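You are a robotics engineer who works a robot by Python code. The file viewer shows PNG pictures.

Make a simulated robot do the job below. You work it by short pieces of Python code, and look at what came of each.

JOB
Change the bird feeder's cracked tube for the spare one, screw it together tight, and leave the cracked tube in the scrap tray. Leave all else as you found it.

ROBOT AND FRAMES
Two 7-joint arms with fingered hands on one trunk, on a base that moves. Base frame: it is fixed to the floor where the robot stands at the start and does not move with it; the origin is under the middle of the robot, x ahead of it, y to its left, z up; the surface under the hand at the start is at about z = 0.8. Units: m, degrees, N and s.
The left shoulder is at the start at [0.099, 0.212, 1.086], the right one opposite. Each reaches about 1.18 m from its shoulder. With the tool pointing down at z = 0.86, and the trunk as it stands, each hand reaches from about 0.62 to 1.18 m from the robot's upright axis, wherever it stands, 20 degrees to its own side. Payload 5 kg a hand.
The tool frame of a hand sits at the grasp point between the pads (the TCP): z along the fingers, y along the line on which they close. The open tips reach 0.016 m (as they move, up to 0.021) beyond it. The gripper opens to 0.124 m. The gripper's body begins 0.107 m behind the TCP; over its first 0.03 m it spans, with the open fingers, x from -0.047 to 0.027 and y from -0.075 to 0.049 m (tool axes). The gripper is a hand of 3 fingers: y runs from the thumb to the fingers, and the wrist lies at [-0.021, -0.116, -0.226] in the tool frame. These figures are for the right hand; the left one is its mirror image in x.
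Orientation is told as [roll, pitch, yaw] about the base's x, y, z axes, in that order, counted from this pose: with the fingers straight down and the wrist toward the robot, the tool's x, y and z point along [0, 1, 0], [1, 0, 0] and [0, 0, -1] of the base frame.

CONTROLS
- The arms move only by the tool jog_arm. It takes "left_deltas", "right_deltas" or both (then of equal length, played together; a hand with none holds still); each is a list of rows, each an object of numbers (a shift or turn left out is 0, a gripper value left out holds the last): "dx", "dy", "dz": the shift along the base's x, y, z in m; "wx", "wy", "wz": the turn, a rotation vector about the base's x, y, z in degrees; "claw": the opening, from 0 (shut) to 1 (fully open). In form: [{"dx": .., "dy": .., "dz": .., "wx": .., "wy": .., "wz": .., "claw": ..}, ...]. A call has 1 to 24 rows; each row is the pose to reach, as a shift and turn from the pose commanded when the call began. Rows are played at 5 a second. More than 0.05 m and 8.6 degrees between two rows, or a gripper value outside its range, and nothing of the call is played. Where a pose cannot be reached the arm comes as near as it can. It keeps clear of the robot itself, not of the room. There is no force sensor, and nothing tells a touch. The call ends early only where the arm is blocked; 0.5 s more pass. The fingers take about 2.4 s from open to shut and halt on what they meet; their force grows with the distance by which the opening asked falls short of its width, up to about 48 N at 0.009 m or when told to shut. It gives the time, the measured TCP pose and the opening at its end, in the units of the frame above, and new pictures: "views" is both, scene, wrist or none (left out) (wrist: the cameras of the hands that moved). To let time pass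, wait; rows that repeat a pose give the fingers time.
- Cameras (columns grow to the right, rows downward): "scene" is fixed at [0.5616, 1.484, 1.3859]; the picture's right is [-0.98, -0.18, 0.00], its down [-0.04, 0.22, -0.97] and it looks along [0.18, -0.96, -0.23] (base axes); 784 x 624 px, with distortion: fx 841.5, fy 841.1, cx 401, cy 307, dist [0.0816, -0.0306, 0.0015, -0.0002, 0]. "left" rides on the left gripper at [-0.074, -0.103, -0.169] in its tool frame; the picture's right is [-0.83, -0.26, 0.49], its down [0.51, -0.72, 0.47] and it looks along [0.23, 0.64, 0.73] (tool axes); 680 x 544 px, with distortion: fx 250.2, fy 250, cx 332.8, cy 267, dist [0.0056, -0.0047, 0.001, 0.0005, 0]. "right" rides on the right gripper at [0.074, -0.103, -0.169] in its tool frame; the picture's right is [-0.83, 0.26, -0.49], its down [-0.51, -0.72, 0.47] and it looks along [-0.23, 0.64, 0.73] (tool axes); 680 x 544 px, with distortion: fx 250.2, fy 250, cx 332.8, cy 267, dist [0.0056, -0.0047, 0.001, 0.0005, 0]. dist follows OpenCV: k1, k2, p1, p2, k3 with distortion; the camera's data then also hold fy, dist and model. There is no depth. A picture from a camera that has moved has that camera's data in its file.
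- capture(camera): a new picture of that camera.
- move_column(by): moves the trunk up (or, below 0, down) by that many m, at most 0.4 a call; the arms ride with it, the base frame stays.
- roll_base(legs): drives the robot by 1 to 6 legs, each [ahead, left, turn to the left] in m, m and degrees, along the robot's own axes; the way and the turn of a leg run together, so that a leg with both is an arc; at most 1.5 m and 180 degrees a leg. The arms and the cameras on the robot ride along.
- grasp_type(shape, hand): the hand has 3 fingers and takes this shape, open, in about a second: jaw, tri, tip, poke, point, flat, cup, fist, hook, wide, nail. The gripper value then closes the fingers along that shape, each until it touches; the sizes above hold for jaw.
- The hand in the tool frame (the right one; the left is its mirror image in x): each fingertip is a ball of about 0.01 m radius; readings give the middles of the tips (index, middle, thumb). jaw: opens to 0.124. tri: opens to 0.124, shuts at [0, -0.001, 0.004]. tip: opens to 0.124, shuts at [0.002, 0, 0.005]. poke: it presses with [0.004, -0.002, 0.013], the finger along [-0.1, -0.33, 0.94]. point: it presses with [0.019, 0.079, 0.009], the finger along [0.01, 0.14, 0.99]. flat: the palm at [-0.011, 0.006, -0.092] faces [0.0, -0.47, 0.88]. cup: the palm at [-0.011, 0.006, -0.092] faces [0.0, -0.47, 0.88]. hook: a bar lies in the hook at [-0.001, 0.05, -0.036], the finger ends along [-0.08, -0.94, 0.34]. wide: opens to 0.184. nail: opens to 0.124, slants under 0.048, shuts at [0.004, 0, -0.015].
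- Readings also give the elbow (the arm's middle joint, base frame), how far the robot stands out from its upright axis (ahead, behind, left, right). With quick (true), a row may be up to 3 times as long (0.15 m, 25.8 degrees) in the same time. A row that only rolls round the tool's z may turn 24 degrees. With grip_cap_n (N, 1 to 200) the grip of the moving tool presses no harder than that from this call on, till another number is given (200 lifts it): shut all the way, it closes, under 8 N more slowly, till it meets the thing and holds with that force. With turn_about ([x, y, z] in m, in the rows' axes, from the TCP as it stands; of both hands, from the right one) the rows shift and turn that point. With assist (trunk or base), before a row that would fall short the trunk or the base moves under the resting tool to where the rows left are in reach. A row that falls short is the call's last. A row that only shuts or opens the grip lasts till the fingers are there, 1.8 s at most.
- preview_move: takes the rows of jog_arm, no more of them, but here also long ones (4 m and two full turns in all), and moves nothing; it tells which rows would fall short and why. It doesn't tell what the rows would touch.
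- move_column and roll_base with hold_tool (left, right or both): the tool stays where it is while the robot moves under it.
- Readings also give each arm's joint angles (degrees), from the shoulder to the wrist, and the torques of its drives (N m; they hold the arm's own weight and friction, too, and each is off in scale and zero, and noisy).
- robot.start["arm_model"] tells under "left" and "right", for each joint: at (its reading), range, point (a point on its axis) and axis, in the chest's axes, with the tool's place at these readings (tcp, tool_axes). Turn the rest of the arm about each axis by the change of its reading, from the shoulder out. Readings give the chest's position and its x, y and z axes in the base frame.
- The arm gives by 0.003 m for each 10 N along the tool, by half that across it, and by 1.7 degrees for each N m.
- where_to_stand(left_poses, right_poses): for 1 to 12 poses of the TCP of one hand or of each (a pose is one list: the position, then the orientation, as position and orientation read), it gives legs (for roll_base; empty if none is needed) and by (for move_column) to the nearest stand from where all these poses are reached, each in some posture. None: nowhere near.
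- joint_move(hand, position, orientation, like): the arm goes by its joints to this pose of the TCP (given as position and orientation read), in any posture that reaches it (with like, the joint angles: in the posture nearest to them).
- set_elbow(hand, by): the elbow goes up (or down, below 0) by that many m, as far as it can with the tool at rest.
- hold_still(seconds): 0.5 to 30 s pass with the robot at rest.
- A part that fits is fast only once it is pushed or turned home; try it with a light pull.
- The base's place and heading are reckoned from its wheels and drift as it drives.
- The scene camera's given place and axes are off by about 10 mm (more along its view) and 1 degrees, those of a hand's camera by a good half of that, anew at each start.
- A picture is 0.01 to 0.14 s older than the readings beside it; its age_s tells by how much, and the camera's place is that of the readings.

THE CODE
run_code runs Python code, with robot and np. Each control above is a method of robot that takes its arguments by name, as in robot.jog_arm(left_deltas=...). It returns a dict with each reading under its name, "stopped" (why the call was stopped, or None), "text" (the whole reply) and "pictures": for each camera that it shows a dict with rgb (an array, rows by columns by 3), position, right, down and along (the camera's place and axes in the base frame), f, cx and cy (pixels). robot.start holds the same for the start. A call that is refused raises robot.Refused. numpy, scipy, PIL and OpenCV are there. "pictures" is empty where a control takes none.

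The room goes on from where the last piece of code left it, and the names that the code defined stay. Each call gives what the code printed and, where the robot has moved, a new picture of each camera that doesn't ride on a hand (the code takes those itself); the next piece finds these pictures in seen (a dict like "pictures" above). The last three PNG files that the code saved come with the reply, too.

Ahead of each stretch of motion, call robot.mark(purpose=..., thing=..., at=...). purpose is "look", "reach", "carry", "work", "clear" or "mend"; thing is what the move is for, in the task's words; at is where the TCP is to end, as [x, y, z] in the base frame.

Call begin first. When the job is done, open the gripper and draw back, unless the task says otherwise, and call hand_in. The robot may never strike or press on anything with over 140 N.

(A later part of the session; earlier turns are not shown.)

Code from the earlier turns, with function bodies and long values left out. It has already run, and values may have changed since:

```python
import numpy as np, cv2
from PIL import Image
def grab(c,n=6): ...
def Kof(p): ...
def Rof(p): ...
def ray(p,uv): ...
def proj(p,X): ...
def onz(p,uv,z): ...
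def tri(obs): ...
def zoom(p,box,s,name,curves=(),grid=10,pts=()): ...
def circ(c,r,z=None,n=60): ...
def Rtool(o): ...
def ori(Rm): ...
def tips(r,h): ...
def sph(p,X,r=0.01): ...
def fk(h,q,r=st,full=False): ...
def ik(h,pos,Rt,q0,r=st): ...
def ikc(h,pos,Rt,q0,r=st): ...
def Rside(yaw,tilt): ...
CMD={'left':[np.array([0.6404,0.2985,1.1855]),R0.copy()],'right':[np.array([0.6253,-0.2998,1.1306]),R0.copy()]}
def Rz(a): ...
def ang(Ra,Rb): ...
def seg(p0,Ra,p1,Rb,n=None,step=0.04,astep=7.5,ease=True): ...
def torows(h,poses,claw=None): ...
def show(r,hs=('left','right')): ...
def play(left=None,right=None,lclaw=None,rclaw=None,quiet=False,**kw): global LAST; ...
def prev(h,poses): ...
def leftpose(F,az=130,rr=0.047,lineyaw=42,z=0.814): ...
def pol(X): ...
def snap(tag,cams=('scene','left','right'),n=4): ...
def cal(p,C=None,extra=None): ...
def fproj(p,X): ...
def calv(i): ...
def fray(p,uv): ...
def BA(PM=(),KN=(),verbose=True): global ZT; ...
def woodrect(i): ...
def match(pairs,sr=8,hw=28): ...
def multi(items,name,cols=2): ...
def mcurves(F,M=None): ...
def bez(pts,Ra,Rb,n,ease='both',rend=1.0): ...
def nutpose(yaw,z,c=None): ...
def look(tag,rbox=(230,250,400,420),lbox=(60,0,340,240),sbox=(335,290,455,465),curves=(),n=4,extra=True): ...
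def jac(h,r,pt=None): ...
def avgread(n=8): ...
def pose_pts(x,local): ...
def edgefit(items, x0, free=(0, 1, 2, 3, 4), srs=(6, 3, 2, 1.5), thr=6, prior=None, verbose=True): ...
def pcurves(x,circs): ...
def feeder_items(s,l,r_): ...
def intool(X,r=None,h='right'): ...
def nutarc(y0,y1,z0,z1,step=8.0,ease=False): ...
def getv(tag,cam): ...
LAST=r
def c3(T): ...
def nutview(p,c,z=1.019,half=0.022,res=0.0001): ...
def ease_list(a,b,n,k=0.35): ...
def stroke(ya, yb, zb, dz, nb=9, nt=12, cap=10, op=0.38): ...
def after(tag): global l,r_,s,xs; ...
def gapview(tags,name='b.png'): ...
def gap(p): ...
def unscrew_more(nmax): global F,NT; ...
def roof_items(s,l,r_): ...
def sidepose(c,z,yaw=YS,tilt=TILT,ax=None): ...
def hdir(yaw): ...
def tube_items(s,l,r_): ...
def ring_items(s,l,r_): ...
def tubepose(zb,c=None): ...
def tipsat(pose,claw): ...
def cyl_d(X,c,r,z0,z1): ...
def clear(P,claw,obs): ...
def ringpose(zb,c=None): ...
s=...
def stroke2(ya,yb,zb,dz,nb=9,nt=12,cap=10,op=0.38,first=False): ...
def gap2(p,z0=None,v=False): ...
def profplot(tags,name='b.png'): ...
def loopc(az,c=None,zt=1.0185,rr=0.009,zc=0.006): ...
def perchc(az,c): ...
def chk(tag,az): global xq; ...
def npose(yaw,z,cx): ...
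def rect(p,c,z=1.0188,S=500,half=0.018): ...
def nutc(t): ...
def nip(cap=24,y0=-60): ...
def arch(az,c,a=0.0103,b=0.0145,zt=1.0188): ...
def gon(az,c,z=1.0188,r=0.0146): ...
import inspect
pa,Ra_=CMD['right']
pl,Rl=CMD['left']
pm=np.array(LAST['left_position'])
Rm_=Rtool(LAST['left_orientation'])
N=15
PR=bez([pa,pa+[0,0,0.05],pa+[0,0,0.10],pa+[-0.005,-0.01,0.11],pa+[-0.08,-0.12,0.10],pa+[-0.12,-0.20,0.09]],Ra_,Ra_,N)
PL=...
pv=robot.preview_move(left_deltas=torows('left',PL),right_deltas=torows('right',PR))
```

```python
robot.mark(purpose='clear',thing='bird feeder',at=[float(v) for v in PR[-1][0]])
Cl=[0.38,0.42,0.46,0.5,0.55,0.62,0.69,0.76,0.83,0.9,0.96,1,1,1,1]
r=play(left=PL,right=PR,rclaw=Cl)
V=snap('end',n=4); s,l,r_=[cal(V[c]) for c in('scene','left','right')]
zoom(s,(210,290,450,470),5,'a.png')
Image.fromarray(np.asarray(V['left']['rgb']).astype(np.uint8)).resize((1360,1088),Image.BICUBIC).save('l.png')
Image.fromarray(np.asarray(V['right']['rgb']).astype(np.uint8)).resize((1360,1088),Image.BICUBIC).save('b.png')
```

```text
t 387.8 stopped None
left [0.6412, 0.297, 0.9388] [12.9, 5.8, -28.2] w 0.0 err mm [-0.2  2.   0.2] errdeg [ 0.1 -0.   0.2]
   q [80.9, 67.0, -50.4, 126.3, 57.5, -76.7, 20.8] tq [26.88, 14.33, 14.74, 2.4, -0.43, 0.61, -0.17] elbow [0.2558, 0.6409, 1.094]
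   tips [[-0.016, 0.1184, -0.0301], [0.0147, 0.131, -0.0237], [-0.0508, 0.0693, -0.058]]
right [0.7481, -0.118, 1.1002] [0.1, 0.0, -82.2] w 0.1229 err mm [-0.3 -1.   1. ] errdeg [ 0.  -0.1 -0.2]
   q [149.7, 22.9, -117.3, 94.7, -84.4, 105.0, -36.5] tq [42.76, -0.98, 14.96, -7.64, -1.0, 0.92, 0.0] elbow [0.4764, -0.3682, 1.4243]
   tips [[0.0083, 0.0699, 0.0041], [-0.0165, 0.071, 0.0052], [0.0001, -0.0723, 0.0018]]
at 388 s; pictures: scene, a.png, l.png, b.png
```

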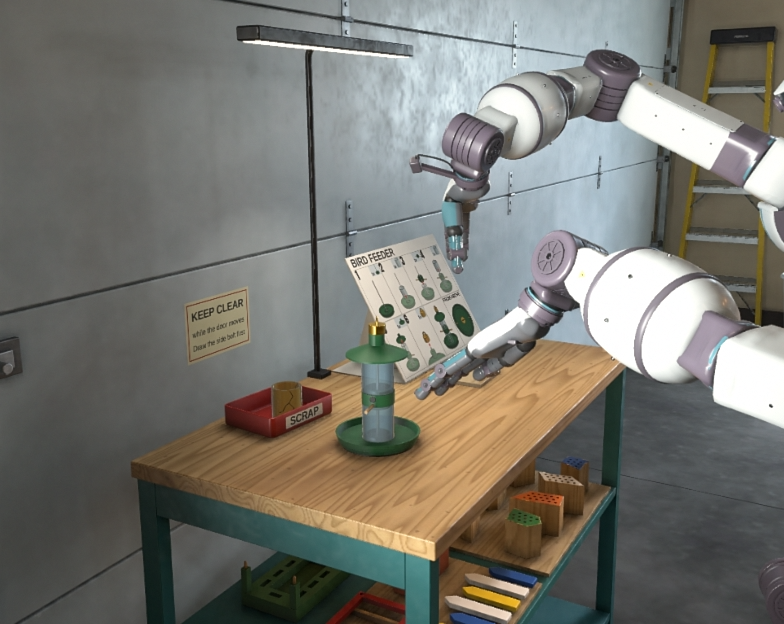

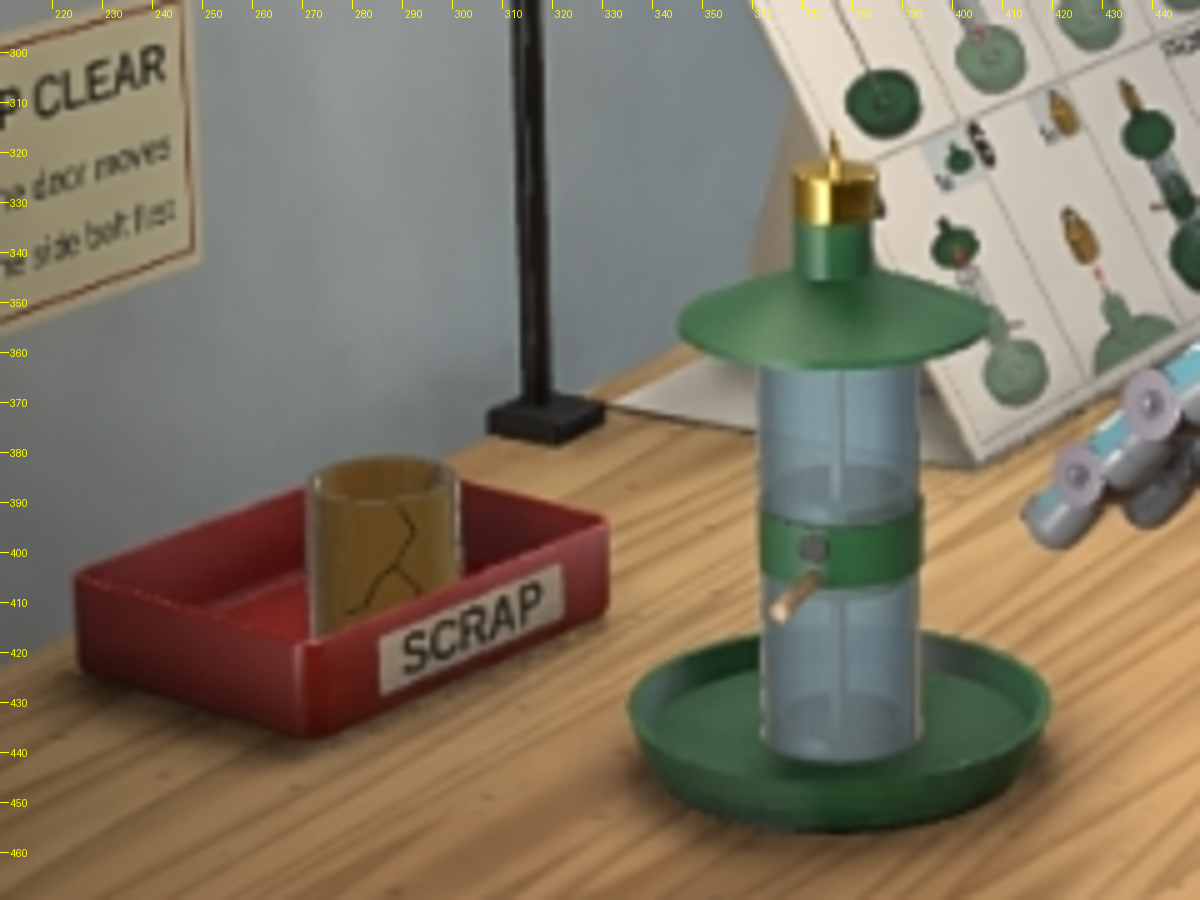

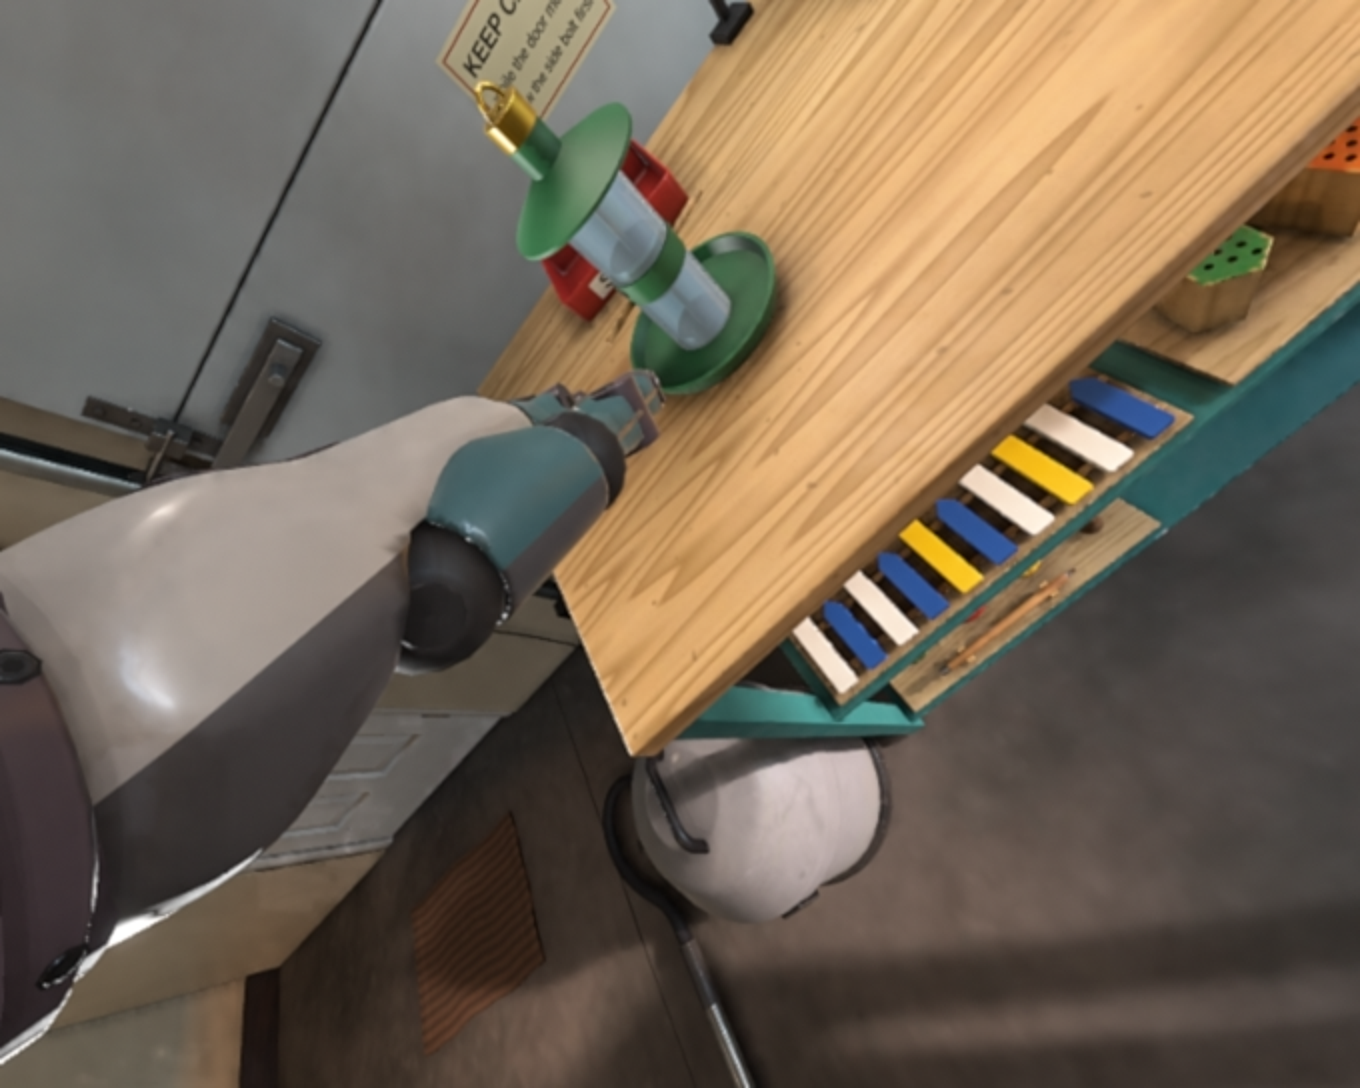

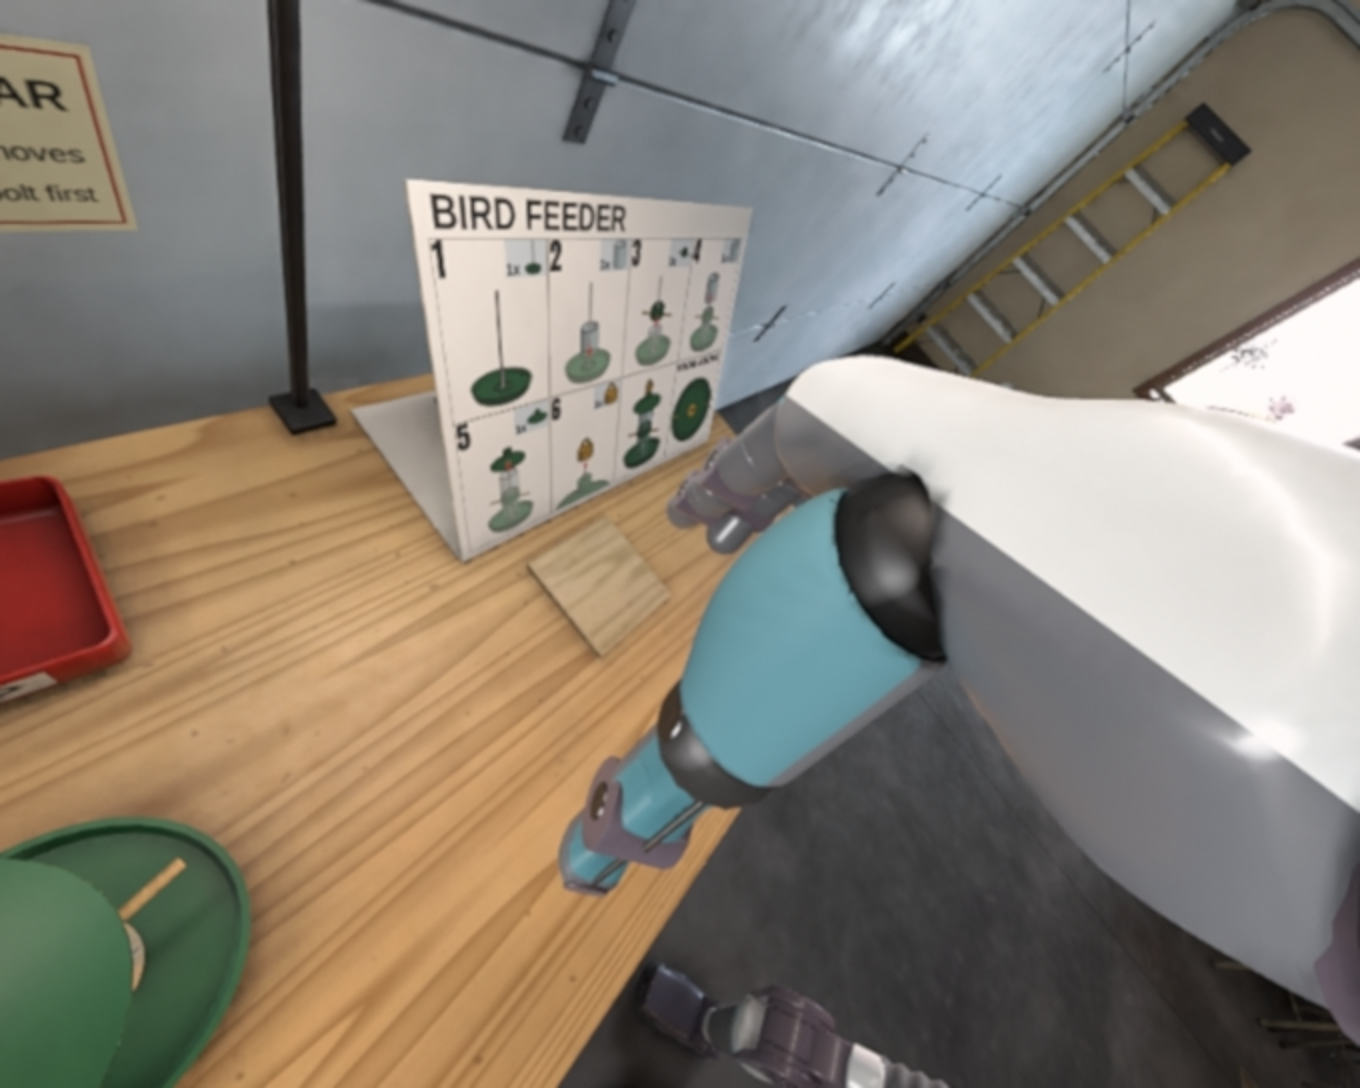

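```python
a0=np.asarray(robot.start['pictures']['scene']['rgb']).astype(np.uint8); a1=np.asarray(V['scene']['rgb']).astype(np.uint8)
box=(200,225,520,470)
W=Image.new('RGB',(1600,612))
for k,a in enumerate((a0,a1)): W.paste(Image.fromarray(a).crop(box).resize((800,612),Image.BICUBIC),(800*k,0))
W.save('a.png')
box=(335,305,420,460)
W=Image.new('RGB',(1020,930))
for k,a in enumerate((a0,a1)): W.paste(Image.fromarray(a).crop(box).resize((510,930),Image.BICUBIC),(510*k,0))
W.save('b.png')
d=np.abs(cv2.GaussianBlur(a0,(3,3),0).astype(int)-cv2.GaussianBlur(a1,(3,3),0).astype(int)).max(2)
Image.fromarray(np.clip(d*4,0,255).astype(np.uint8)).save('l.png')
print(edgefit(feeder_items(s,l,None),[0.866,0.0815,0.8003,0,0],srs=(4,3,2,1.5)))
```

```text
fit [0.8632 0.0829 0.8005] tilt [0.01 0.58] [(22, 0.69), (25, 0.14), (35, 0.21), (32, 0.67), (32, 0.36), (14, 0.3), (14, 0.23), (14, 0.28), (14, 0.2), (17, 0.29), (33, 0.24), (35, 0.62), (10, 0.25), (13, 0.71), (14, 0.41), (14, 0.49)]
[0.8632 0.0829 0.8005 0.0002 0.0101]
at 388 s; pictures: a.png, b.png, l.png
```

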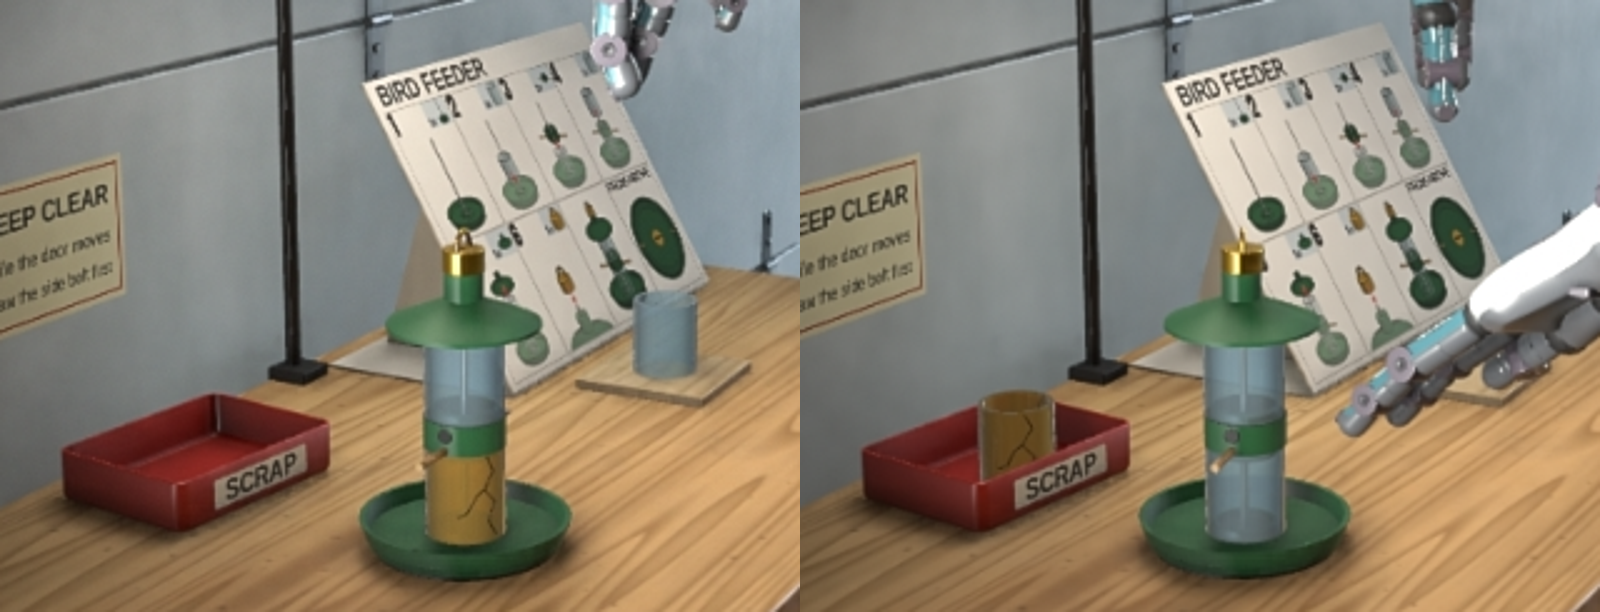

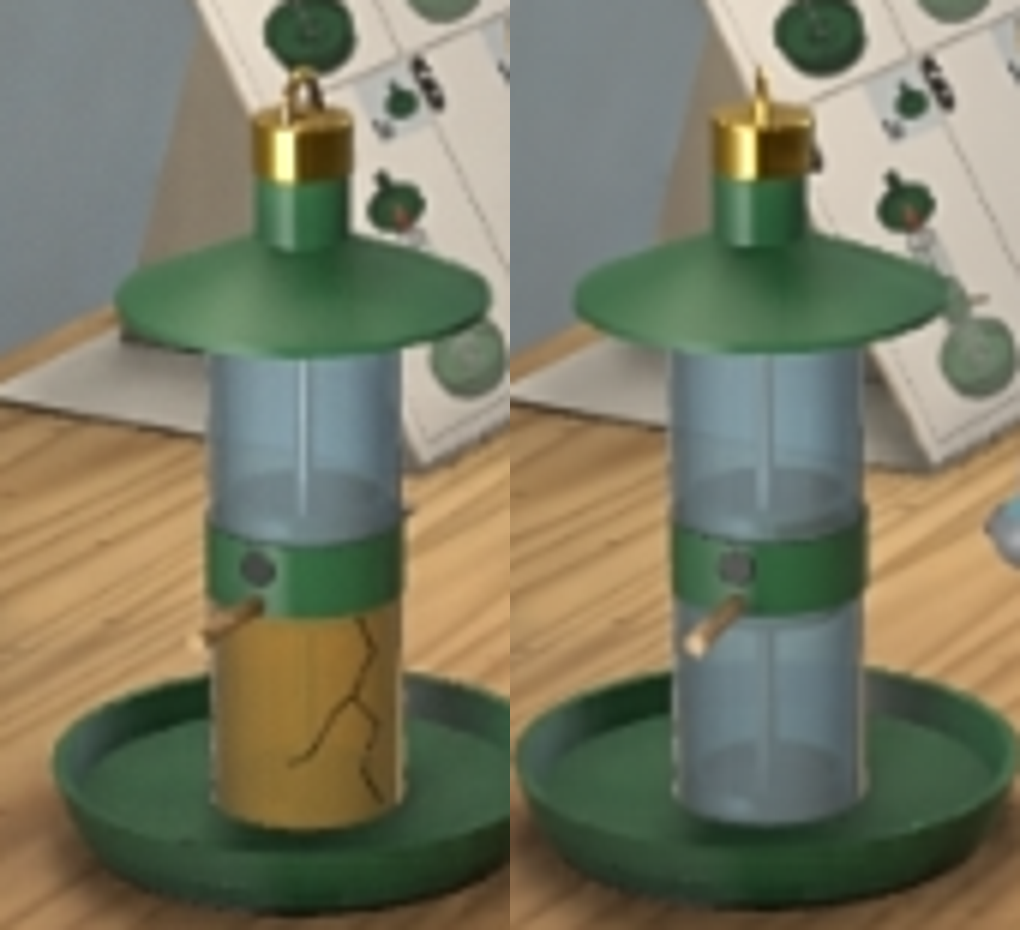

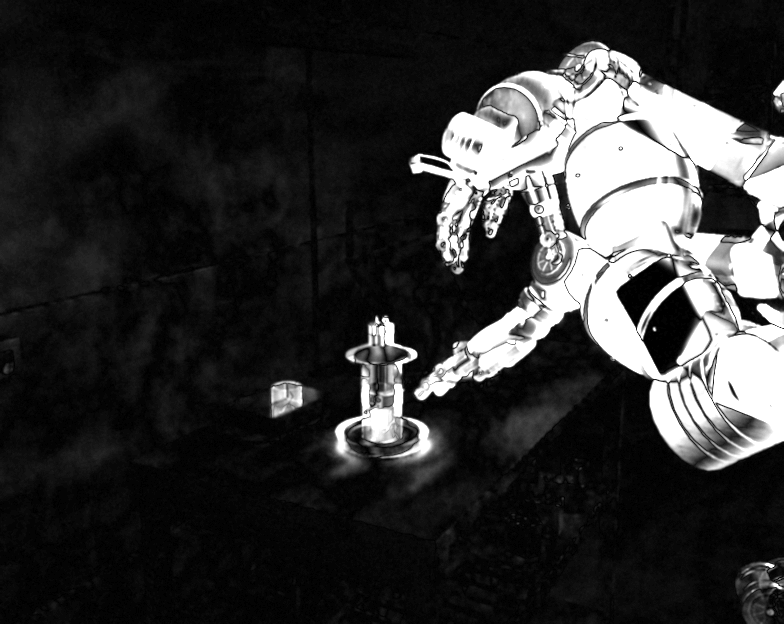

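Request:
hand_in()

```text
Handed in.
```

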